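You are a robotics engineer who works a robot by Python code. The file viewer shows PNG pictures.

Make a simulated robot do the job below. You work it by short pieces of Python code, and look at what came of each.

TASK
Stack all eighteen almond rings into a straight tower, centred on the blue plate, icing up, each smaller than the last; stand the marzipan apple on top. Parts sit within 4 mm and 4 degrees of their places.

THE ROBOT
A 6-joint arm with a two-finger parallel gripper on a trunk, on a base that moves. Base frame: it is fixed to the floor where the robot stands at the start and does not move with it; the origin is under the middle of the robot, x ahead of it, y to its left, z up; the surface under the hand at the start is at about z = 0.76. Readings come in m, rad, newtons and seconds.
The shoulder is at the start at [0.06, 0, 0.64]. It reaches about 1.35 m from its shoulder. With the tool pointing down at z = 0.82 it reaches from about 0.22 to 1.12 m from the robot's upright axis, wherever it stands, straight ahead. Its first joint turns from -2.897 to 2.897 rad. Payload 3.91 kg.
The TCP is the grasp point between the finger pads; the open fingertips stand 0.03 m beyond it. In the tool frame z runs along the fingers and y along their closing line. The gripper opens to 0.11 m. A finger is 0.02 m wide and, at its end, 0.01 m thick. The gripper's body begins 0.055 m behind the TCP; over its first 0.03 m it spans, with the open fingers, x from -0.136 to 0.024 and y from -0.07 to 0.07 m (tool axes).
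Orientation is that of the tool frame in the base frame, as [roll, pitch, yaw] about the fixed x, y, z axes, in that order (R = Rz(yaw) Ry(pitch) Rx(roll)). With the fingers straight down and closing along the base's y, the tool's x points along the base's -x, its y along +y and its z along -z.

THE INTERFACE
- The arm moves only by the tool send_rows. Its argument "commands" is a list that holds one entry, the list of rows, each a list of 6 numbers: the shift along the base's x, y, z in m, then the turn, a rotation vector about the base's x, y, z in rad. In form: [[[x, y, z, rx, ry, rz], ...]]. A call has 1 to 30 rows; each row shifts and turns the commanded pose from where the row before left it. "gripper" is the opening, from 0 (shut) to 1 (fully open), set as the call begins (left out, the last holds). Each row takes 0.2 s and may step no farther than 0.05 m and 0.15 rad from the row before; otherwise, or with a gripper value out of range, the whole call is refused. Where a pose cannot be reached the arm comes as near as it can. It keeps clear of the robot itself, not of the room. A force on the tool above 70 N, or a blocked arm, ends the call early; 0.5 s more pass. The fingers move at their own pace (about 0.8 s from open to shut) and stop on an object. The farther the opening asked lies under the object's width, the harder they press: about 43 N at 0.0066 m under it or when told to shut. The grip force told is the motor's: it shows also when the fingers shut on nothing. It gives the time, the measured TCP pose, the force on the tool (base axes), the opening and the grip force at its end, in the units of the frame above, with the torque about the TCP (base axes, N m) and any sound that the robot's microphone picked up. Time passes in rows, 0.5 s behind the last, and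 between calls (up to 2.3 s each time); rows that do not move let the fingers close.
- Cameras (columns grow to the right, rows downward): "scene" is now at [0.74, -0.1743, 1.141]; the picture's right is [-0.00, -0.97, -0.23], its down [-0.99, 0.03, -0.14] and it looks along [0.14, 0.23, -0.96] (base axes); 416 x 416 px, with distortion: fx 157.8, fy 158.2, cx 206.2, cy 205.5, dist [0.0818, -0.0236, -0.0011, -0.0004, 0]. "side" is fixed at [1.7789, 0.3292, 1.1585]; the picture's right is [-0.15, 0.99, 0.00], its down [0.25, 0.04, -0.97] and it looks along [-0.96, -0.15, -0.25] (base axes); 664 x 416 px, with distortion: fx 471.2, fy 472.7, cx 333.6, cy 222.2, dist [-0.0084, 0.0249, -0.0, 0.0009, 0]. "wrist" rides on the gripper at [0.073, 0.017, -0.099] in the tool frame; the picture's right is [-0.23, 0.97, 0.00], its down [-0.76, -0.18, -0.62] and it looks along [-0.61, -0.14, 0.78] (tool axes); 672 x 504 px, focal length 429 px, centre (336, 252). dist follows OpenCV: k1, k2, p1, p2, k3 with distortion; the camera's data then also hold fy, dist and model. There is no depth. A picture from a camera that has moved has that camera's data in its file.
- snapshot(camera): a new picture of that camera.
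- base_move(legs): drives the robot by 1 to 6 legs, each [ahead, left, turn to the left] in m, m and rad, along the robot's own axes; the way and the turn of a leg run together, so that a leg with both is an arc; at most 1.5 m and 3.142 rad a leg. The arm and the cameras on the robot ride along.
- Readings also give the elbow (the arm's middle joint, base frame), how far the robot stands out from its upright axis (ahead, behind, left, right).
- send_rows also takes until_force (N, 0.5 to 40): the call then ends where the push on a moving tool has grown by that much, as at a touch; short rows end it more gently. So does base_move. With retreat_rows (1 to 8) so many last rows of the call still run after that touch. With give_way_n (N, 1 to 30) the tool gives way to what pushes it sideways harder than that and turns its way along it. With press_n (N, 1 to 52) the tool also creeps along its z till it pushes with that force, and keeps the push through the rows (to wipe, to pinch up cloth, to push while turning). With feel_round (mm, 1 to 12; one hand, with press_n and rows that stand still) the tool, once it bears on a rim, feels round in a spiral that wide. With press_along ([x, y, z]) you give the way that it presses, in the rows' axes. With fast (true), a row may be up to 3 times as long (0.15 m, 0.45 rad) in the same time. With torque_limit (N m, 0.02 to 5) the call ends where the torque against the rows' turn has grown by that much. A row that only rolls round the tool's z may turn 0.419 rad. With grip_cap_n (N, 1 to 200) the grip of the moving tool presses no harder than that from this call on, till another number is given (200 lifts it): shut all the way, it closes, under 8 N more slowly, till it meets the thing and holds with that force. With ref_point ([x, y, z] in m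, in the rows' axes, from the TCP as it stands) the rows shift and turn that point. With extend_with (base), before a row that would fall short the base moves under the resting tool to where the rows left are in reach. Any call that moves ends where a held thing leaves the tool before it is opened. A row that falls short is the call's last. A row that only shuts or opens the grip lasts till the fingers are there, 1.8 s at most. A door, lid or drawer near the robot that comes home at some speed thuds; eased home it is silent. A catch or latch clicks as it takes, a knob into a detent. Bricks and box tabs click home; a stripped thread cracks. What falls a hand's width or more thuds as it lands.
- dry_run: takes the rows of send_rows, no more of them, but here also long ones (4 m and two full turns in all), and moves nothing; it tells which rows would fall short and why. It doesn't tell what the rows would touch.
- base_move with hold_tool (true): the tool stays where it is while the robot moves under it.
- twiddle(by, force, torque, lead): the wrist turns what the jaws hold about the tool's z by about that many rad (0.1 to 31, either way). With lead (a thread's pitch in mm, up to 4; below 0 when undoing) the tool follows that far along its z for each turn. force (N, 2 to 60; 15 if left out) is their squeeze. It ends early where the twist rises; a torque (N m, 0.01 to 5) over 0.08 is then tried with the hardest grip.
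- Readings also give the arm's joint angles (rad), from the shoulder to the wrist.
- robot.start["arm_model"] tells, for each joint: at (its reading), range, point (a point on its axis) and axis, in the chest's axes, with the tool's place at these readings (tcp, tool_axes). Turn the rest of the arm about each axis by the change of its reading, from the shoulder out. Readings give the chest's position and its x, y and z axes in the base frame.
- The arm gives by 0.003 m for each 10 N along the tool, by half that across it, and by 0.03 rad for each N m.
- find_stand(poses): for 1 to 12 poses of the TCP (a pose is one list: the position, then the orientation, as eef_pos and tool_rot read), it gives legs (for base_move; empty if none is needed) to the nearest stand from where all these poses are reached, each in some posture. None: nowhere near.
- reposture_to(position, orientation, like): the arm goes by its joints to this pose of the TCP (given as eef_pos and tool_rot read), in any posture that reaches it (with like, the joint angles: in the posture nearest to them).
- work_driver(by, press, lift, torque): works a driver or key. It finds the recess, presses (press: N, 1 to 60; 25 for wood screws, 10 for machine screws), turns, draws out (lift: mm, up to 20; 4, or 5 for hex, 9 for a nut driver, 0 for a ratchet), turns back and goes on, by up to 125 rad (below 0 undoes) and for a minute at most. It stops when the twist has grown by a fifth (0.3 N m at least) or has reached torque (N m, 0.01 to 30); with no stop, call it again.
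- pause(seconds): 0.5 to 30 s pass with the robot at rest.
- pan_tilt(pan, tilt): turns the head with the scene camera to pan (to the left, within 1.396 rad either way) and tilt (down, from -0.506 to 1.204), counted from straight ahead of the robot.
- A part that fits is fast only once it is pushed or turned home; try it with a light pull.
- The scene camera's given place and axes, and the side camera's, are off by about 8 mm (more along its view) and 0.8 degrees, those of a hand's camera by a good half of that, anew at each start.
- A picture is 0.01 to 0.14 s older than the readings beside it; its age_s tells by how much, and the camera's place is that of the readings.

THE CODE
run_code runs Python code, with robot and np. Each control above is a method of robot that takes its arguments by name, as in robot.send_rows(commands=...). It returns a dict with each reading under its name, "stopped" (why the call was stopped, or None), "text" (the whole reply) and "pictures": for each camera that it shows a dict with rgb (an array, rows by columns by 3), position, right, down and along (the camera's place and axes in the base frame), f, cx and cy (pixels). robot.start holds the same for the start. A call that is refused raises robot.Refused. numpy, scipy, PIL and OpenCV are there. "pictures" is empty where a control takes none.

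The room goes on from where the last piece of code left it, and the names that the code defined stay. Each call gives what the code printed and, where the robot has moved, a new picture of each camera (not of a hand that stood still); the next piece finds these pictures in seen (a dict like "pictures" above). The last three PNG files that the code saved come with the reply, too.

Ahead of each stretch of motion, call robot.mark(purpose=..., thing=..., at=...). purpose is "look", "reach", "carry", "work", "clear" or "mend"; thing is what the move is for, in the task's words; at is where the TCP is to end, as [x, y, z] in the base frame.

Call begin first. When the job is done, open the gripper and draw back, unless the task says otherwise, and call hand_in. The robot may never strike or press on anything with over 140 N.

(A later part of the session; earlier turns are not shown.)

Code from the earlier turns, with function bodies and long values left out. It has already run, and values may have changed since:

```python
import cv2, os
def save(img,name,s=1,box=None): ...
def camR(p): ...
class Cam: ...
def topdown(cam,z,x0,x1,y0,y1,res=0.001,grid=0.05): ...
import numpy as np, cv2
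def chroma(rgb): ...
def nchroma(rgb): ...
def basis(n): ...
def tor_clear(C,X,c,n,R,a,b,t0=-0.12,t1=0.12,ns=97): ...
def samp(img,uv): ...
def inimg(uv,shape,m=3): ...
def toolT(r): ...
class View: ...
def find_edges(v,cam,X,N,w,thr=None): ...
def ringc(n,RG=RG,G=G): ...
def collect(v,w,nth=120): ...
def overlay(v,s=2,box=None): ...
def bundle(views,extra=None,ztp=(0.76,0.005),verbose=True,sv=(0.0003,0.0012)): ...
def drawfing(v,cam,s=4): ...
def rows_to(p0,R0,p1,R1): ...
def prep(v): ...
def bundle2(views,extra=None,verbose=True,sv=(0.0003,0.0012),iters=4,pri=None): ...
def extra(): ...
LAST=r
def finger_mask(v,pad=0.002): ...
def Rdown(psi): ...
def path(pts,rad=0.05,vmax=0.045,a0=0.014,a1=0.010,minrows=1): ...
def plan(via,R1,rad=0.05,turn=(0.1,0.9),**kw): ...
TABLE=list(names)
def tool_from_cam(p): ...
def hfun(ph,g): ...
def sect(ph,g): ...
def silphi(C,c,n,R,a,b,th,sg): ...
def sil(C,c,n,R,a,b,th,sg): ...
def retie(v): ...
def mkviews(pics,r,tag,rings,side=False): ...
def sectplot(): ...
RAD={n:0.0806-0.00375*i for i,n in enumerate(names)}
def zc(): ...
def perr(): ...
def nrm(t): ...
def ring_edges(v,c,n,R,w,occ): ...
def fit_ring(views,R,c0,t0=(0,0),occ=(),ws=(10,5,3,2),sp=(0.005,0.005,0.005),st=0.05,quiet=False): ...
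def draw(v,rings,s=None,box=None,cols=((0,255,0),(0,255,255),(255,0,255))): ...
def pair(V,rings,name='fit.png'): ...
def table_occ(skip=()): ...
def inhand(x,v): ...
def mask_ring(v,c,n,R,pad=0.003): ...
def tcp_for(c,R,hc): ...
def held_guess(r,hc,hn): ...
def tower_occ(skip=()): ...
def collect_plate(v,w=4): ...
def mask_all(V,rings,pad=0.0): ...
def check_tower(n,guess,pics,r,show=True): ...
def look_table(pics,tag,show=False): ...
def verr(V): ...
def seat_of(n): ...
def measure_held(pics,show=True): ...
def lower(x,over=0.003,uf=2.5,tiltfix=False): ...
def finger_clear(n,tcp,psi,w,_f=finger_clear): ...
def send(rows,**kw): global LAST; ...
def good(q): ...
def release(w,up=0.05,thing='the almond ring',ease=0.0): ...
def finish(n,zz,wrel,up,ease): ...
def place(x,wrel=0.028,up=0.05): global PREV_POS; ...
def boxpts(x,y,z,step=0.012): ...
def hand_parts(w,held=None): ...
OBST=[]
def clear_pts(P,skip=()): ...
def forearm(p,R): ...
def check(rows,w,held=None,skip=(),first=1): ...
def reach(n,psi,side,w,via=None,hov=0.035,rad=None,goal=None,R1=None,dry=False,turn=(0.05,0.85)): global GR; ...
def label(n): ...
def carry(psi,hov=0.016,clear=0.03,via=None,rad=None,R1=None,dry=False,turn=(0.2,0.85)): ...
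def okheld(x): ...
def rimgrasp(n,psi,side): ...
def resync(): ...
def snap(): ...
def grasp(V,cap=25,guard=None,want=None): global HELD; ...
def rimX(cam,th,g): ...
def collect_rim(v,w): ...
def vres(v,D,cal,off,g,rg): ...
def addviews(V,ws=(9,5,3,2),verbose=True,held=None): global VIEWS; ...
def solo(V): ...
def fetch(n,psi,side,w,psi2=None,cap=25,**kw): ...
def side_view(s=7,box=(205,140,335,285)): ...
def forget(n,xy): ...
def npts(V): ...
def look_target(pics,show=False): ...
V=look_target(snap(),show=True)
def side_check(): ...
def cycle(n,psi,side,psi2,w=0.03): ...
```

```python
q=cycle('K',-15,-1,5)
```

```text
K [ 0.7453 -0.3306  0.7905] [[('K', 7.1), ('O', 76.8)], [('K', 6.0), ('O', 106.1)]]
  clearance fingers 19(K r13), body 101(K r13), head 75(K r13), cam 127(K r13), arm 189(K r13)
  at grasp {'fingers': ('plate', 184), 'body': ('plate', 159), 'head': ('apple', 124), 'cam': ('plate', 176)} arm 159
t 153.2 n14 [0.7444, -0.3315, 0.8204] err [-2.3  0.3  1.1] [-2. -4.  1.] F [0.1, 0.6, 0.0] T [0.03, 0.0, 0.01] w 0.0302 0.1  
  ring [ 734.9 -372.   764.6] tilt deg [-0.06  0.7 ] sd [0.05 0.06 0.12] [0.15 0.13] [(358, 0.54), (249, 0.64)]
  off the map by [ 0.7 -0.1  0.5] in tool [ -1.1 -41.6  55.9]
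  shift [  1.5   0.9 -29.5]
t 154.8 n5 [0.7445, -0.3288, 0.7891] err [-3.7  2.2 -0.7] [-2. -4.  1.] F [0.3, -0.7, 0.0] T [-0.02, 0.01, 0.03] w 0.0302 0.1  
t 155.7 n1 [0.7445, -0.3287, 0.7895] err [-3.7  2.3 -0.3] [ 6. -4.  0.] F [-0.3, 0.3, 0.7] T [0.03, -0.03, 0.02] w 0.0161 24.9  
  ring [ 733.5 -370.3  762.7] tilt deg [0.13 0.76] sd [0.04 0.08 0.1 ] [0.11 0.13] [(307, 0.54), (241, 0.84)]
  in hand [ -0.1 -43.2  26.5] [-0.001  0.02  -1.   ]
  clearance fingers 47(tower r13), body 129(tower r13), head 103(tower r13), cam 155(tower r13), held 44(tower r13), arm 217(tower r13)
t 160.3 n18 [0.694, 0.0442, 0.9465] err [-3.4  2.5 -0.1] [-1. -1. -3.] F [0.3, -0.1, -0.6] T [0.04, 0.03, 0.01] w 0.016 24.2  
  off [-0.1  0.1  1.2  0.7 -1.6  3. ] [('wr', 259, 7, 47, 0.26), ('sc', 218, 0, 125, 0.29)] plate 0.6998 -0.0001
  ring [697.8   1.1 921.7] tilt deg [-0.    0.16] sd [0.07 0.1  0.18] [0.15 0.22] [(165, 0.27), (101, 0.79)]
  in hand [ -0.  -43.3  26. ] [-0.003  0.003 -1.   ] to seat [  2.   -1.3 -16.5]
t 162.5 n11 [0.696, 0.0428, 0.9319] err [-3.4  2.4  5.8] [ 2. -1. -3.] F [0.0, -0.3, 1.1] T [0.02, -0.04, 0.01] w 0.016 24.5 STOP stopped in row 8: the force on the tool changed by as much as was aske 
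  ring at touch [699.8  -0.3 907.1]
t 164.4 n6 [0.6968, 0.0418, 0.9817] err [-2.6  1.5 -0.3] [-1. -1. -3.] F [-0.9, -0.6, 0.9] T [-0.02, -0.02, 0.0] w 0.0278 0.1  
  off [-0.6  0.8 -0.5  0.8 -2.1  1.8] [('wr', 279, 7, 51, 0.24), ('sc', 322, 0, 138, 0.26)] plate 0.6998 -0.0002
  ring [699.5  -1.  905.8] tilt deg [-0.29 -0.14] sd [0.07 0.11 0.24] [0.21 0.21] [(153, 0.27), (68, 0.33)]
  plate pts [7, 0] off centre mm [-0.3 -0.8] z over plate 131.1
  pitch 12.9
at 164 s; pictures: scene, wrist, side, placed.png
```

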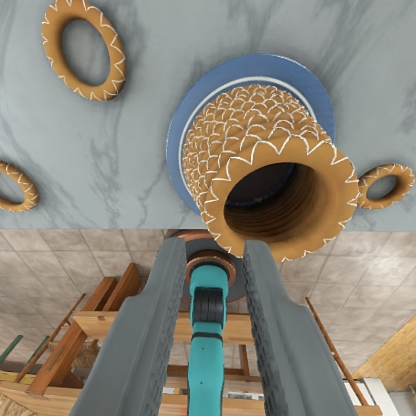

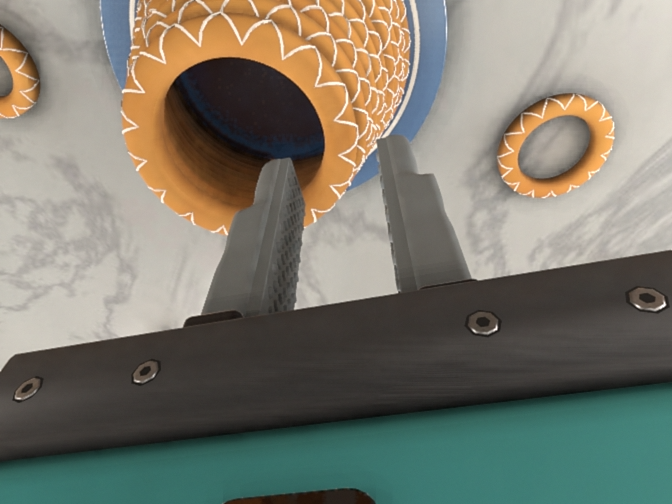

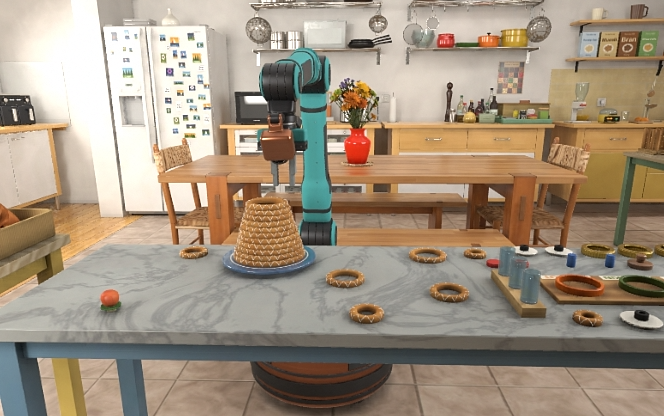

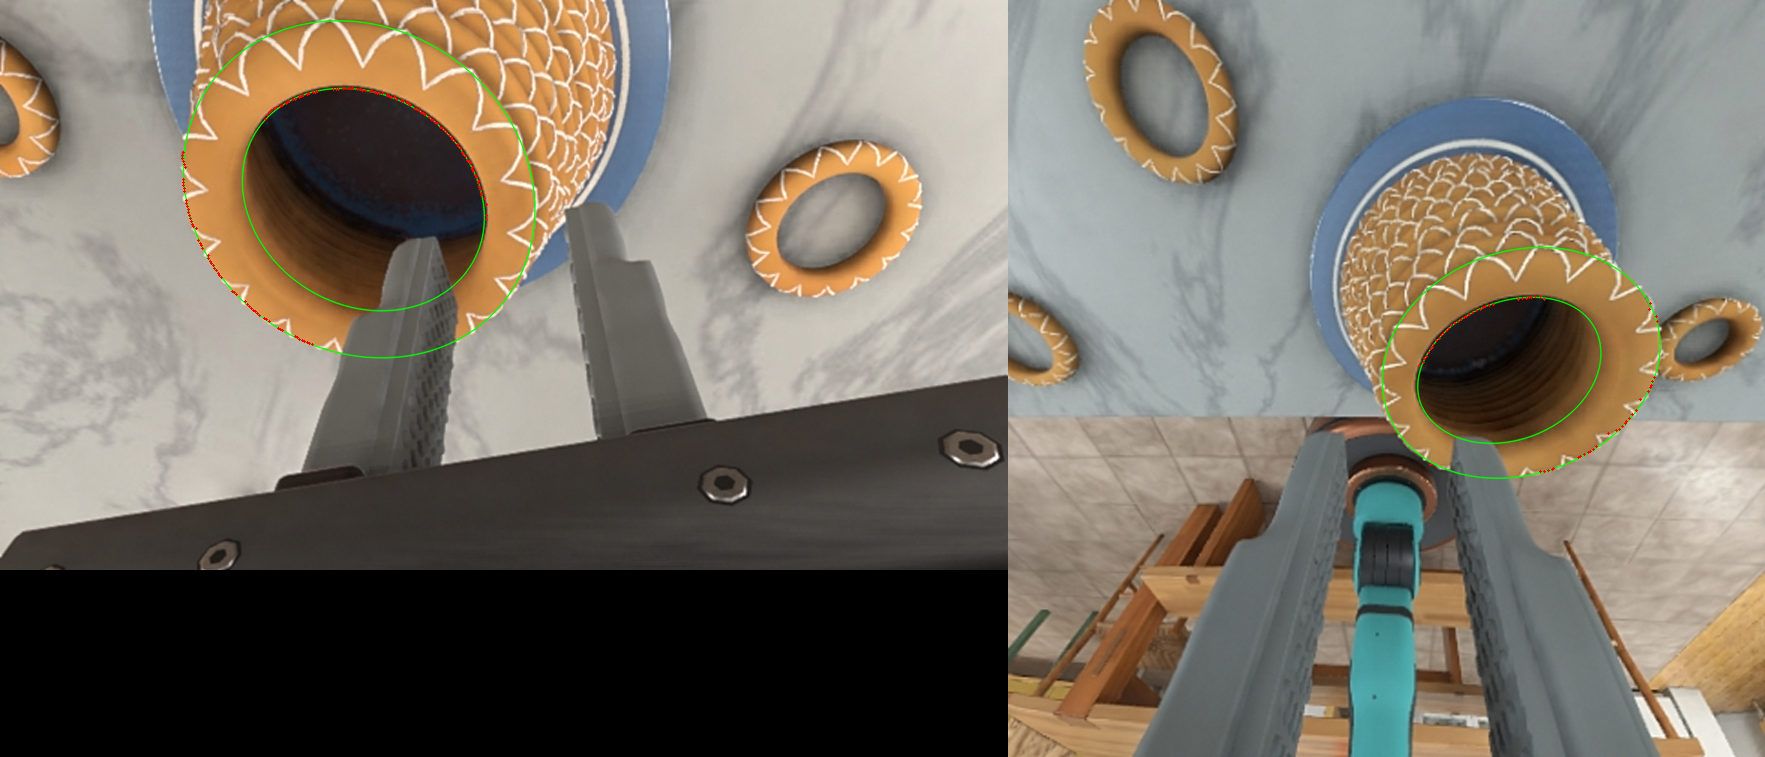

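```python
PITCH=0.0126
OBST+= [('red',0.655,0.545,0.02,0.775),('red',0.66,0.61,0.02,0.775),('top',0.55,0.63,0.035,0.79),('rack',0.72,0.555,0.035,0.78),('rack',0.80,0.56,0.035,0.78),('rack',0.87,0.565,0.035,0.78),('rack',0.92,0.57,0.035,0.78),('top',0.93,0.765,0.035,0.79)]
q=cycle('L',20,1,10)
```

```text
L [0.6282 0.3516 0.7905] [[('L', 5.7), ('Q', 109.4)], [('L', 7.1), ('Q', 149.4)]]
  clearance fingers 19(L r14), body 101(L r14), head 75(L r14), cam 127(L r14), arm 189(L r14)
  at grasp {'fingers': ('red', 141), 'body': ('red', 120), 'head': ('tube', 79), 'cam': ('red', 181)} arm 159
t 168.2 n15 [0.6288, 0.3517, 0.8203] err [-0.8  1.3  1. ] [ 4.  0. -2.] F [0.0, -0.3, -0.7] T [-0.01, 0.04, 0.03] w 0.0297 0.1  
  ring [614.5 388.1 765. ] tilt deg [-0.16 -0.44] sd [0.06 0.07 0.15] [0.17 0.17] [(334, 0.62), (201, 0.94)]
  off the map by [-0.4 -0.2  0.9] in tool [ 1.2 38.9 55.5]
  shift [ -1.1  -0.4 -29.2]
t 169.7 n5 [0.6269, 0.3522, 0.7914] err [-1.7  2.2  1.3] [ 4.  0. -2.] F [0.0, 0.3, 0.7] T [-0.03, -0.02, 0.03] w 0.0297 0.1  
t 170.9 n1 [0.627, 0.3523, 0.7912] err [-1.6  2.3  1.1] [ 1.  1. -2.] F [-0.2, 0.3, -0.6] T [-0.02, -0.03, 0.01] w 0.0156 25.7  
  ring [613.6 389.2 764.5] tilt deg [-0.06 -1.37] sd [0.04 0.06 0.1 ] [0.13 0.17] [(338, 0.7), (247, 0.73)]
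  in hand [ 0.  39.2 26.8] [ 0.009 -0.021 -1.   ]
  clearance fingers 48(tower r13), body 130(tower r13), head 90(tube r3), cam 156(tower r13), held 45(tower r13), arm 218(tower r13)
t 175.0 n18 [0.7073, -0.0383, 0.9605] err [-0.7  1.6  0.5] [-1.  1.  2.] F [0.4, -0.7, 0.1] T [-0.03, 0.02, 0.0] w 0.0155 25.4  
  off [-0.9 -0.8  0.6 -0.5  0.9  2.3] [('wr', 209, 0, 36, 0.19), ('sc', 247, 0, 131, 0.26)] plate 0.6998 -0.0001
  ring [699.4  -0.4 934.7] tilt deg [-0.11 -0.25] sd [0.06 0.08 0.19] [0.14 0.24] [(162, 0.31), (68, 0.65)]
  in hand [-0.  39.3 26.4] [ 0.005 -0.005 -1.   ] to seat [  0.4   0.3 -16.3]
t 177.5 n11 [0.7076, -0.0389, 0.9441] err [-0.9  0.7  4.5] [ 2. -1.  4.] F [-0.3, 0.2, 1.1] T [0.08, -0.02, 0.0] w 0.0155 25.1 STOP stopped in row 10: the force on the tool changed by as much as was ask 
  ring at touch [699.7  -1.  918.3]
t 179.6 n6 [0.7066, -0.0392, 0.9943] err [-1.7  1.3  0.7] [ 2. -1.  4.] F [-0.2, -0.2, -0.5] T [-0.02, 0.0, -0.01] w 0.0274 0.0  
  off [-0.1  0.6 -0.3  0.1  0.3  0.9] [('wr', 278, 14, 54, 0.23), ('sc', 280, 0, 141, 0.23)] plate 0.6998 -0.0001
  ring [699.4  -0.5 919. ] tilt deg [-0.06  0.72] sd [0.07 0.08 0.23] [0.29 0.27] [(150, 0.23), (54, 0.43)]
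  plate pts [14, 0] off centre mm [-0.4 -0.3] z over plate 144.3
  pitch 13.2
at 180 s; pictures: scene, wrist, side, placed.png
```

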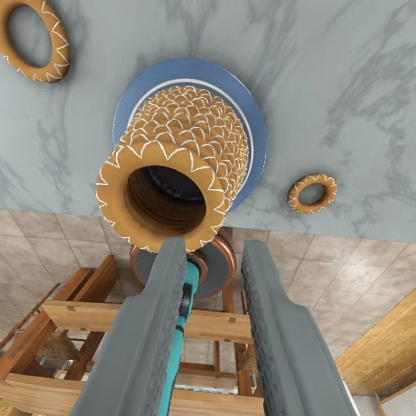

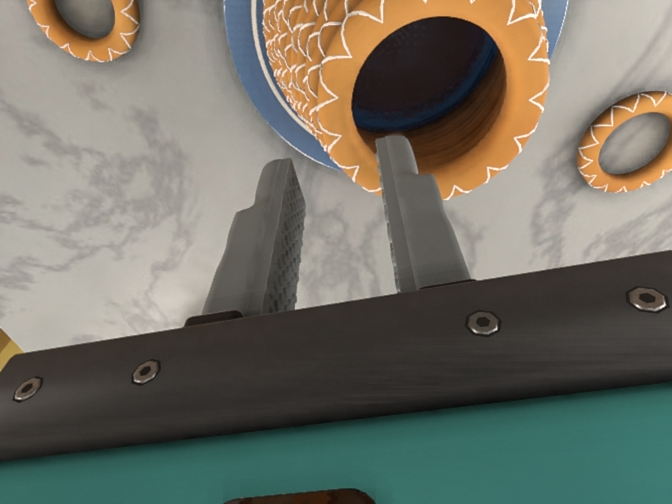

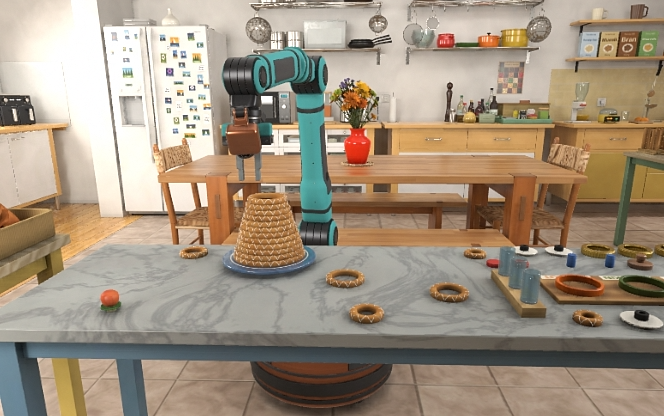

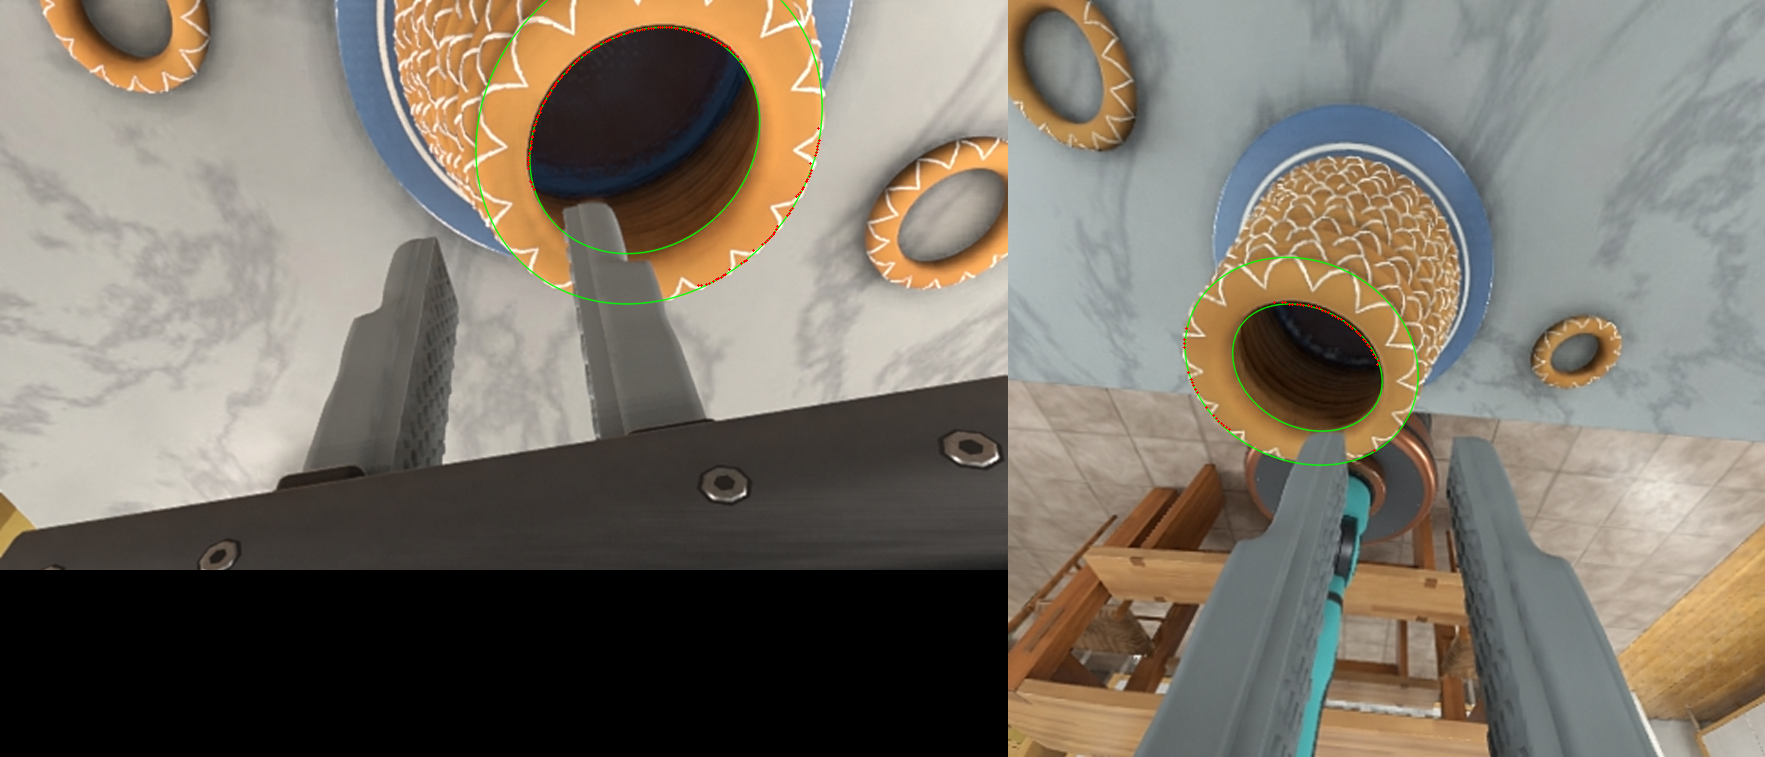

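```python
def fetch2(n,psi,psi2,cap=15,**kw):
    sc=side_check(); assert min(sc.values())>0.7,sc
    D=2*(RAD[n]+0.0075); w=min(0.11,D+0.018); resync(); reach(n,np.radians(psi),0,w,hov=0.03,**kw); V=look_target(snap())
    Vt,x=grasp(V,cap); pair(Vt,[(x[:3],nrm(x[3:]),RAD[n])],'grip.png')
    if not D-0.005<LAST['gripper_width']<D+0.003 or sum(npts(Vt))<120: print('BAD GRIP',D); return None,V
    carry(np.radians(psi2)); return measure_held(snap())
x,Vt=fetch2('M',10,10)
```

```text
M [0.799  0.2034 0.7905] [[('M', 8.9), ('N', 125.7)], [('M', 8.9), ('plate', 58.6)]]
  clearance fingers 21(M r12), body 86(tower r12), head 75(M r12), cam 113(tower r12), arm 118(tower r12)
  at grasp {'fingers': ('plate', 53), 'body': ('tower', 77), 'head': ('plate', 105), 'cam': ('tower', 104)} arm 101
t 182.6 n13 [0.8004, 0.2056, 0.8181] err [ 0.   3.4 -1.2] [1. 2. 3.] F [0.0, 0.3, 0.1] T [0.02, 0.0, -0.03] w 0.1046 0.1  
  ring [800.5 203.1 763.7] tilt deg [-0.47 -0.  ] sd [0.05 0.05 0.09] [0.14 0.18] [(412, 0.6), (244, 0.64)]
  off the map by [ 1.5 -0.3 -0.4] in tool [ 0.3 -2.6 54.4]
  shift [  0.1  -2.6 -28.1]
t 184.2 n5 [0.7998, 0.2022, 0.7923] err [-0.7  2.6  1.1] [0. 2. 3.] F [0.4, 0.5, -0.3] T [0.02, 0.01, 0.0] w 0.1046 0.0  
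t 185.9 n1 [0.7996, 0.2023, 0.7922] err [-0.9  2.7  1. ] [-2.  1.  4.] F [-0.2, -0.9, 1.8] T [0.06, 0.0, -0.02] w 0.0868 12.3  
  ring [799.  202.1 765. ] tilt deg [-0.54  0.01] sd [0.04 0.06 0.06] [0.12 0.18] [(414, 0.65), (290, 0.86)]
  in hand [ 0.6 -0.  27.2] [ 0.01  0.   -1.  ]
  clearance fingers 48(tower r10), body 91(tower r3), head 104(tower r10), cam 118(tower r3), held 45(tower r10), arm 135(tower r3)
t 189.4 n15 [0.7023, 0.0005, 0.9739] err [0.5 1.7 0.3] [-2.  2.  4.] F [-0.1, -0.9, -1.1] T [-0.01, 0.0, -0.03] w 0.0868 11.7  
  off [-1.2  0.3  0.9 -0.8  1.6 -0.2] [('wr', 113, 0, 47, 0.2), ('sc', 200, 0, 130, 0.23)] plate 0.6998 -0.0001
  ring [700.6   0.5 947.7] tilt deg [-0.18 -0.17] sd [0.05 0.07 0.07] [0.11 0.18] [(173, 0.33), (66, 0.39)]
  in hand [ 0.5 -0.1 27.2] [ 0.007 -0.005 -1.   ] to seat [ -0.7  -0.7 -16.1]
at 189 s; pictures: scene, wrist, side, grip.png, fit.png
```

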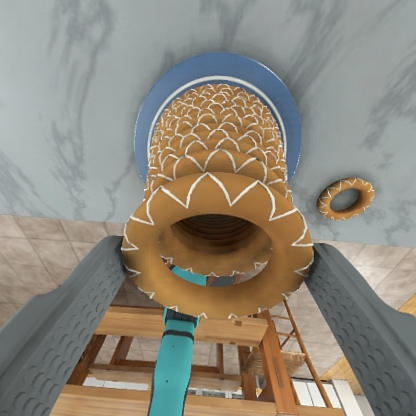

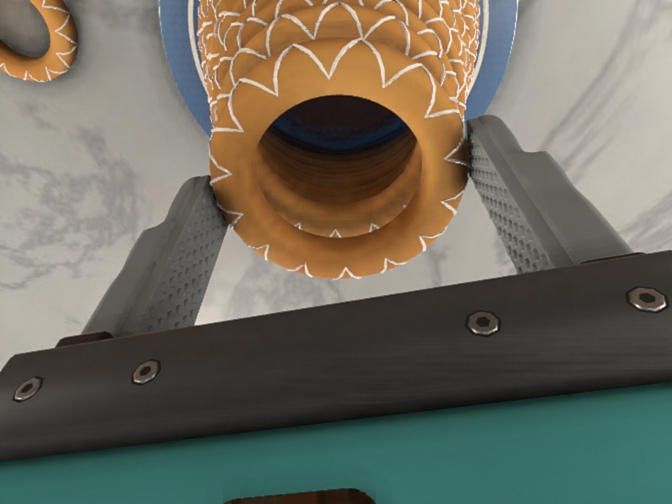

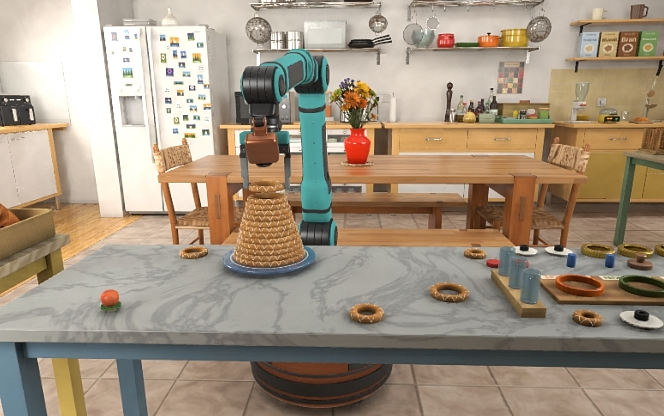

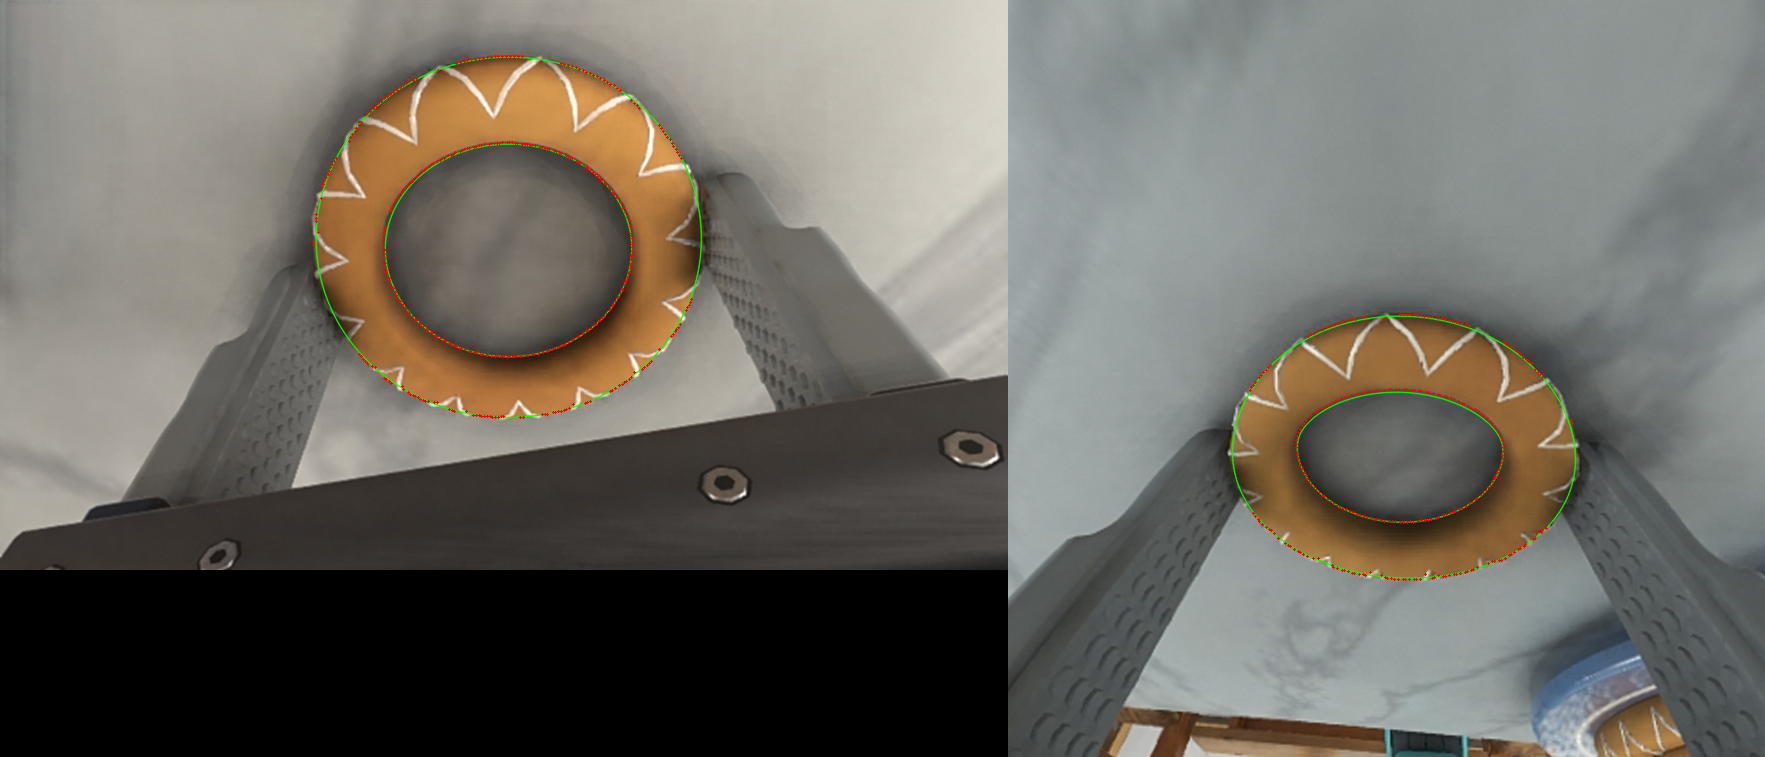

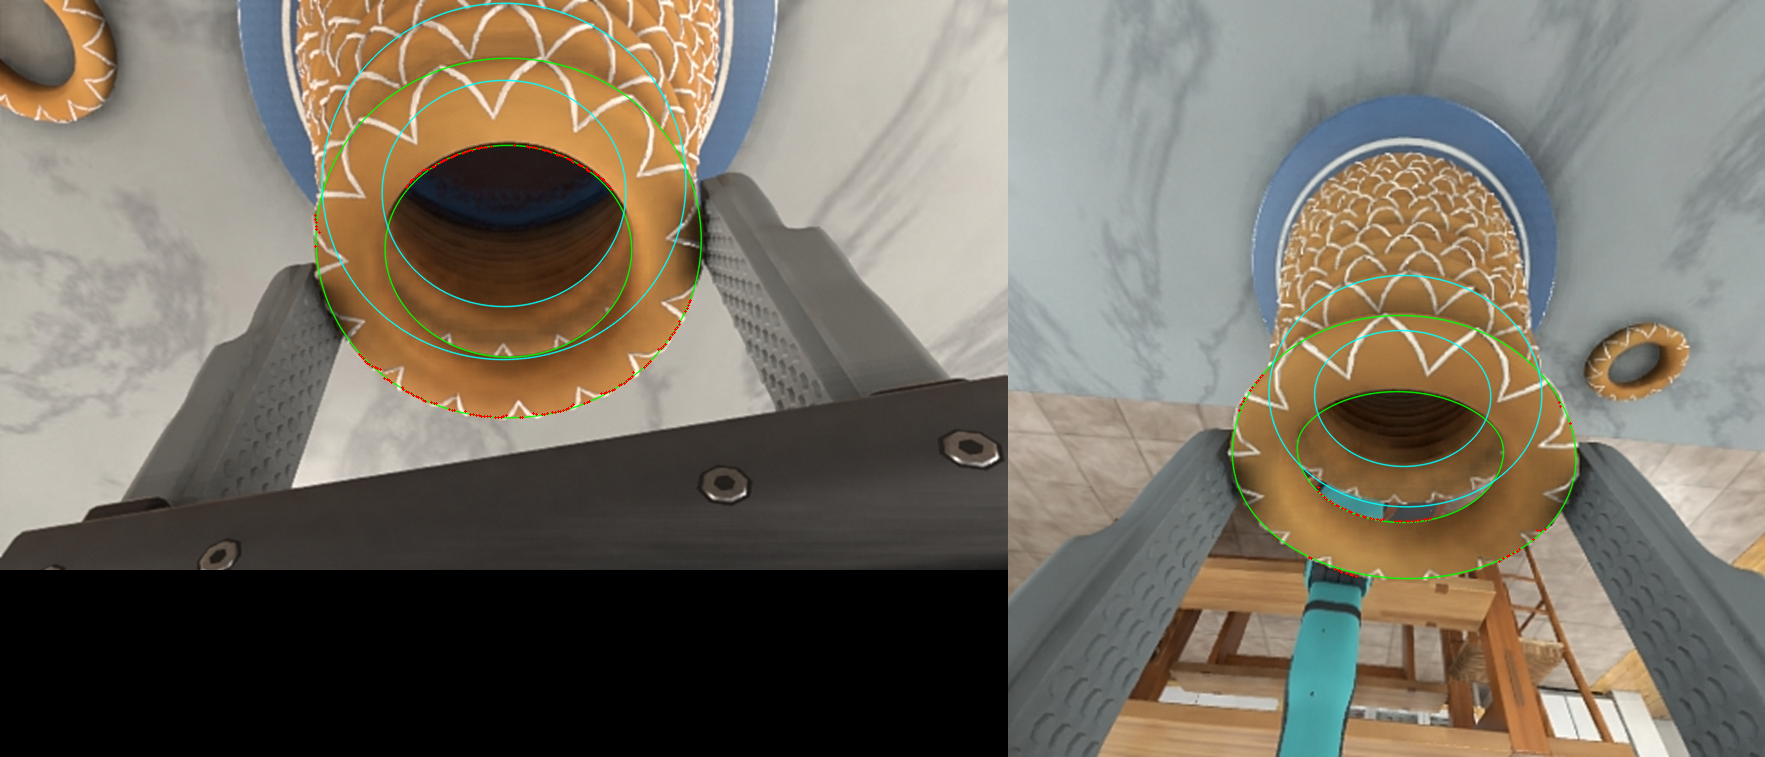

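```python
def place2(x): return place(x,wrel=min(0.11,2*(RAD[HELD['n']]+0.0075)+0.015))
q=place2(x)
if good(q):
    x,Vt=fetch2('N',10,5)
    if okheld(x) and sum(npts(Vt))>40: q=place2(x)
    os.remove('grip.png')
```

```text
t 192.0 n11 [0.7018, -0.0005, 0.9573] err [0.7 1.4 3.8] [-2.  2.  4.] F [-0.8, -0.3, 0.1] T [0.01, -0.02, -0.02] w 0.0868 11.8 STOP stopped in row 10: the force on the tool changed by as much as was ask 
  ring at touch [700.1  -0.5 931.1]
t 193.8 n6 [0.7009, -0.0005, 1.0067] err [-0.4  1.7 -0.3] [-2.  2.  4.] F [-0.3, -0.4, -0.9] T [0.0, -0.03, -0.04] w 0.1013 0.1  
  off [-0.4  0.2  0.7 -0.5  0.7  0.4] [('wr', 142, 0, 67, 0.18), ('sc', 205, 0, 140, 0.32)] plate 0.6999 -0.0001
  ring [700.   -0.6 931.4] tilt deg [ 0.83 -0.15] sd [0.09 0.07 0.24] [0.31 0.36] [(137, 0.23), (41, 0.43)]
  plate pts [0, 0] off centre mm [ 0.1 -0.5] z over plate 156.8
  pitch 12.5
N [0.8468 0.424  0.7905] [[('N', 8.9), ('R', 173.5)], [('N', 8.9), ('P', 113.5)]]
  clearance fingers 21(N r16), body 53(tube r16), head 60(tube r16), cam 87(tube r16), arm 149(tube r16)
  at grasp {'fingers': ('rack', 41), 'body': ('tube', 45), 'head': ('rack', 59), 'cam': ('tube', 72)} arm 125
t 197.8 n17 [0.8475, 0.4245, 0.821] err [-0.7  1.7  1.7] [ 1. -1.  2.] F [0.6, 0.1, 0.2] T [-0.01, 0.01, -0.01] w 0.0974 0.1  
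  ring [846.8 424.  764.5] tilt deg [-0.32 -0.01] sd [0.06 0.06 0.12] [0.17 0.2 ] [(362, 0.72), (209, 0.74)]
  off the map by [0.  0.  0.4] in tool [ 0.8 -0.4 56.5]
  shift [ -0.7  -0.5 -30.2]
t 199.3 n5 [0.8461, 0.4259, 0.7909] err [-1.4  3.6  1.8] [-1. -1.  2.] F [-0.4, 0.5, 0.3] T [0.02, 0.0, -0.02] w 0.0974 0.1  
t 201.0 n1 [0.8462, 0.4252, 0.7898] err [-1.3  2.9  0.7] [-4.  0.  2.] F [0.6, 0.7, 2.7] T [0.02, -0.06, 0.0] w 0.079 12.0  
  ring [846.6 425.1 763.6] tilt deg [-0.42  0.12] sd [0.05 0.06 0.08] [0.16 0.24] [(374, 0.77), (259, 1.02)]
  in hand [-0.4 -0.1 26.2] [ 0.008 -0.    -1.   ]
  clearance fingers 47(tower r15), body 75(tube r3), head 70(tube r3), cam 110(tube r3), held 45(tower r15), arm 177(tube r3)
t 205.6 n20 [0.6994, 0.0011, 0.9879] err [-1.5  2.4  2.9] [-5. -0. -1.] F [0.4, -0.5, 0.0] T [-0.01, 0.03, 0.01] w 0.079 12.9  
  off [-0.  -0.4 -1.   1.1  0.3  0.5] [('wr', 172, 0, 51, 0.16), ('sc', 205, 0, 133, 0.23)] plate 0.6999 -0.0001
  ring [699.9   0.5 960.9] tilt deg [-0.45 -0.16] sd [0.05 0.09 0.07] [0.12 0.26] [(148, 0.39), (58, 0.25)]
  in hand [-0.5 -0.1 26. ] [ 0.008 -0.005 -1.   ] to seat [ -0.   -0.6 -16.8]
t 208.2 n11 [0.6998, -0.0005, 0.9687] err [-1.   1.4  4.5] [-5. -0. -1.] F [0.8, 0.2, -0.2] T [-0.01, 0.03, -0.02] w 0.079 12.6 STOP stopped in row 11: the force on the tool changed by as much as was ask 
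  ring at touch [700.3  -1.1 941.7]
t 210.3 n6 [0.6988, -0.0005, 1.0186] err [-2.5  2.4  2.8] [-5.  2. -1.] F [-0.5, 0.0, -0.1] T [-0.04, 0.0, 0.01] w 0.0942 0.0  
  off [ 0.6  0.6  0.2  0.9 -0.8  0.9] [('wr', 197, 5, 70, 0.16), ('sc', 206, 0, 141, 0.23)] plate 0.6998 -0.0001
  ring [699.4  -0.4 943.8] tilt deg [ 0.51 -0.28] sd [0.08 0.09 0.2 ] [0.34 0.44] [(92, 0.21), (37, 0.42)]
  plate pts [5, 0] off centre mm [-0.5 -0.3] z over plate 169.1
  pitch 12.3
at 210 s; pictures: scene, wrist, side, placed.png
```

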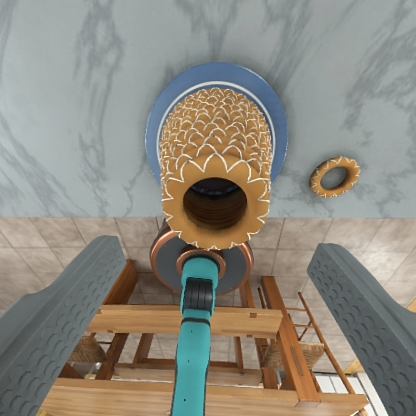

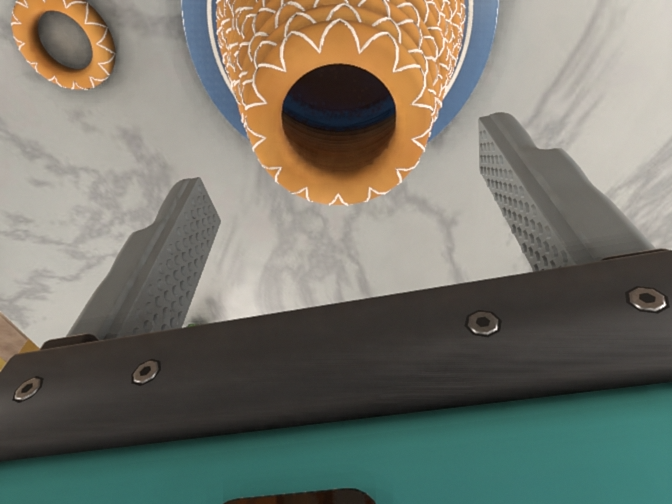

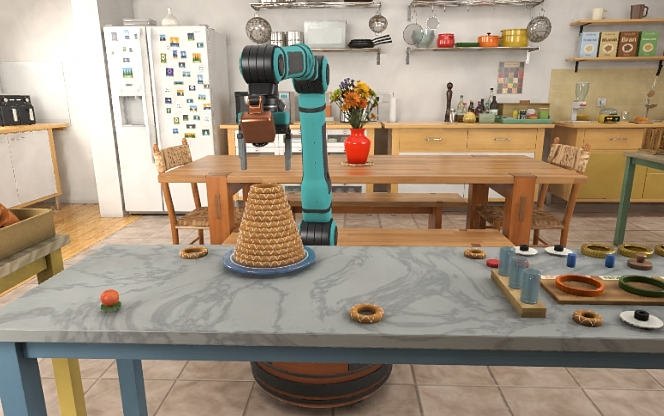

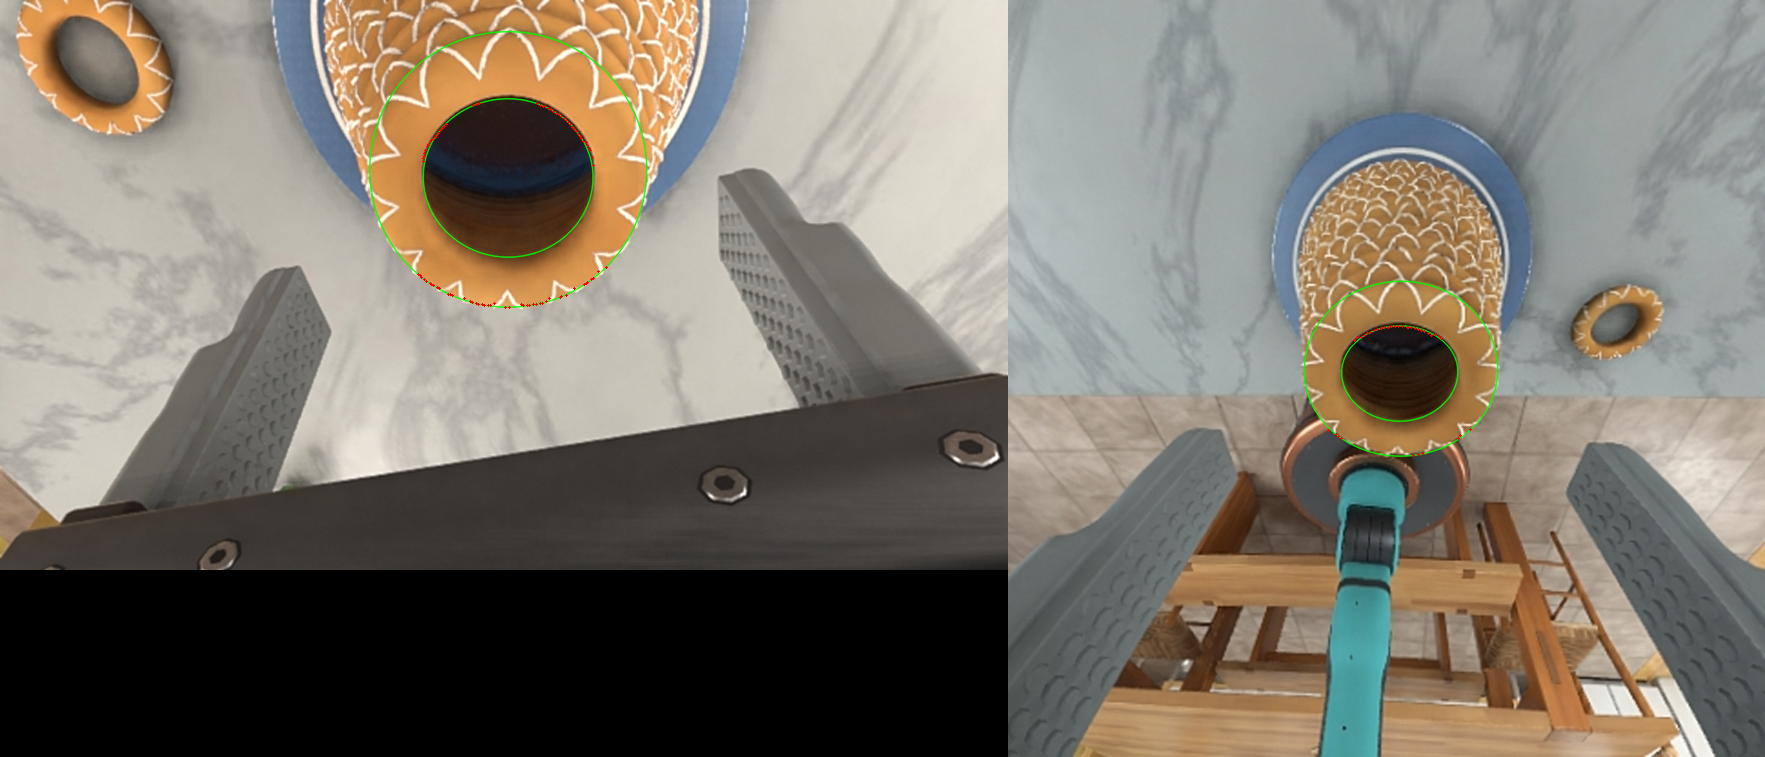

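```python
PITCH=0.0125
def cycle2(n,psi,psi2,**kw):
    x,Vt=fetch2(n,psi,psi2,**kw)
    if okheld(x) and sum(npts(Vt))>40:
        os.remove('grip.png'); return place2(x)
    print('NOT PLACED')
q=cycle2('O',-5,0)
```

```text
O [ 0.6786 -0.211   0.7905] [[('O', 8.9), ('plate', 43.3)], [('O', 8.9), ('plate', 142.5)]]
  clearance fingers 21(O r11), body 75(tower r11), head 75(O r11), cam 109(tower r11), arm 122(tower r11)
  at grasp {'fingers': ('plate', 36), 'body': ('tower', 66), 'head': ('plate', 65), 'cam': ('tower', 100)} arm 111
t 213.7 n12 [0.6798, -0.2111, 0.821] err [-0.2  1.1  1.7] [ 5.  3. -3.] F [0.5, 0.4, 0.1] T [-0.04, 0.01, -0.04] w 0.0894 0.1  
  ring [ 678.6 -210.   764.4] tilt deg [-0.21  0.09] sd [0.06 0.07 0.14] [0.19 0.21] [(318, 0.75), (176, 0.76)]
  off the map by [-0.   0.9  0.3] in tool [ 1.1  0.7 56.6]
  shift [ -1.2   0.9 -30.3]
t 215.2 n5 [0.6779, -0.2088, 0.7922] err [-1.   2.4  3.2] [ 5.  3. -3.] F [-0.6, -0.6, -1.0] T [0.01, 0.04, -0.01] w 0.0894 0.0  
t 216.9 n1 [0.6779, -0.2092, 0.791] err [-1.  2.  2.] [ 1. -3. -0.] F [-0.2, 0.1, -0.3] T [-0.01, -0.01, 0.01] w 0.0718 12.0  
  ring [ 678.1 -209.3  764.8] tilt deg [-0.39  0.2 ] sd [0.06 0.08 0.1 ] [0.22 0.33] [(335, 0.92), (206, 1.09)]
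  in hand [-0.1 -0.2 26.2] [ 0.004  0.005 -1.   ]
  clearance fingers 47(tower r10), body 82(tower r3), head 96(tower r3), cam 116(tower r3), held 45(tower r10), arm 135(tower r3)
t 221.0 n15 [0.6997, 0.0012, 0.9989] err [-1.4  2.4  1.6] [3. 0. 1.] F [0.7, 0.0, -0.4] T [0.02, 0.01, 0.01] w 0.0718 12.1  
  off [ 0.3 -0.   0.3  0.1 -0.3 -0.9] [('wr', 63, 0, 55, 0.23), ('sc', 136, 0, 136, 0.16)] plate 0.6998 -0.0001
  ring [700.    1.4 973.3] tilt deg [-0.82  0.17] sd [0.07 0.12 0.08] [0.16 0.4 ] [(113, 0.36), (42, 0.25)]
  in hand [ 0.   0.1 25.9] [ 0.014  0.006 -1.   ] to seat [ -0.2  -1.5 -17. ]
t 223.6 n11 [0.6991, -0.0018, 0.982] err [-1.8  0.8  5.7] [ 1. -2.  1.] F [-0.3, 0.2, 1.2] T [-0.02, 0.0, 0.0] w 0.0718 12.4 STOP stopped in row 10: the force on the tool changed by as much as was ask 
  ring at touch [699.4  -1.6 956.4]
t 225.5 n6 [0.7002, -0.0027, 1.0311] err [-0.3  1.5  0.7] [1. 0. 1.] F [0.1, 0.1, -0.7] T [0.04, 0.01, -0.03] w 0.0861 0.1  
  off [-0.2  0.7  0.2  1.1  0.1  0. ] [('wr', 74, 4, 70, 0.19), ('sc', 145, 0, 145, 0.15)] plate 0.6998 -0.0001
  ring [700.   -1.9 956.5] tilt deg [ 0.93 -0.29] sd [0.12 0.1  0.32] [0.46 0.51] [(90, 0.26), (20, 0.58)]
  plate pts [4, 0] off centre mm [ 0.2 -1.7] z over plate 181.8
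  pitch 12.7
at 226 s; pictures: scene, wrist, side, placed.png
```

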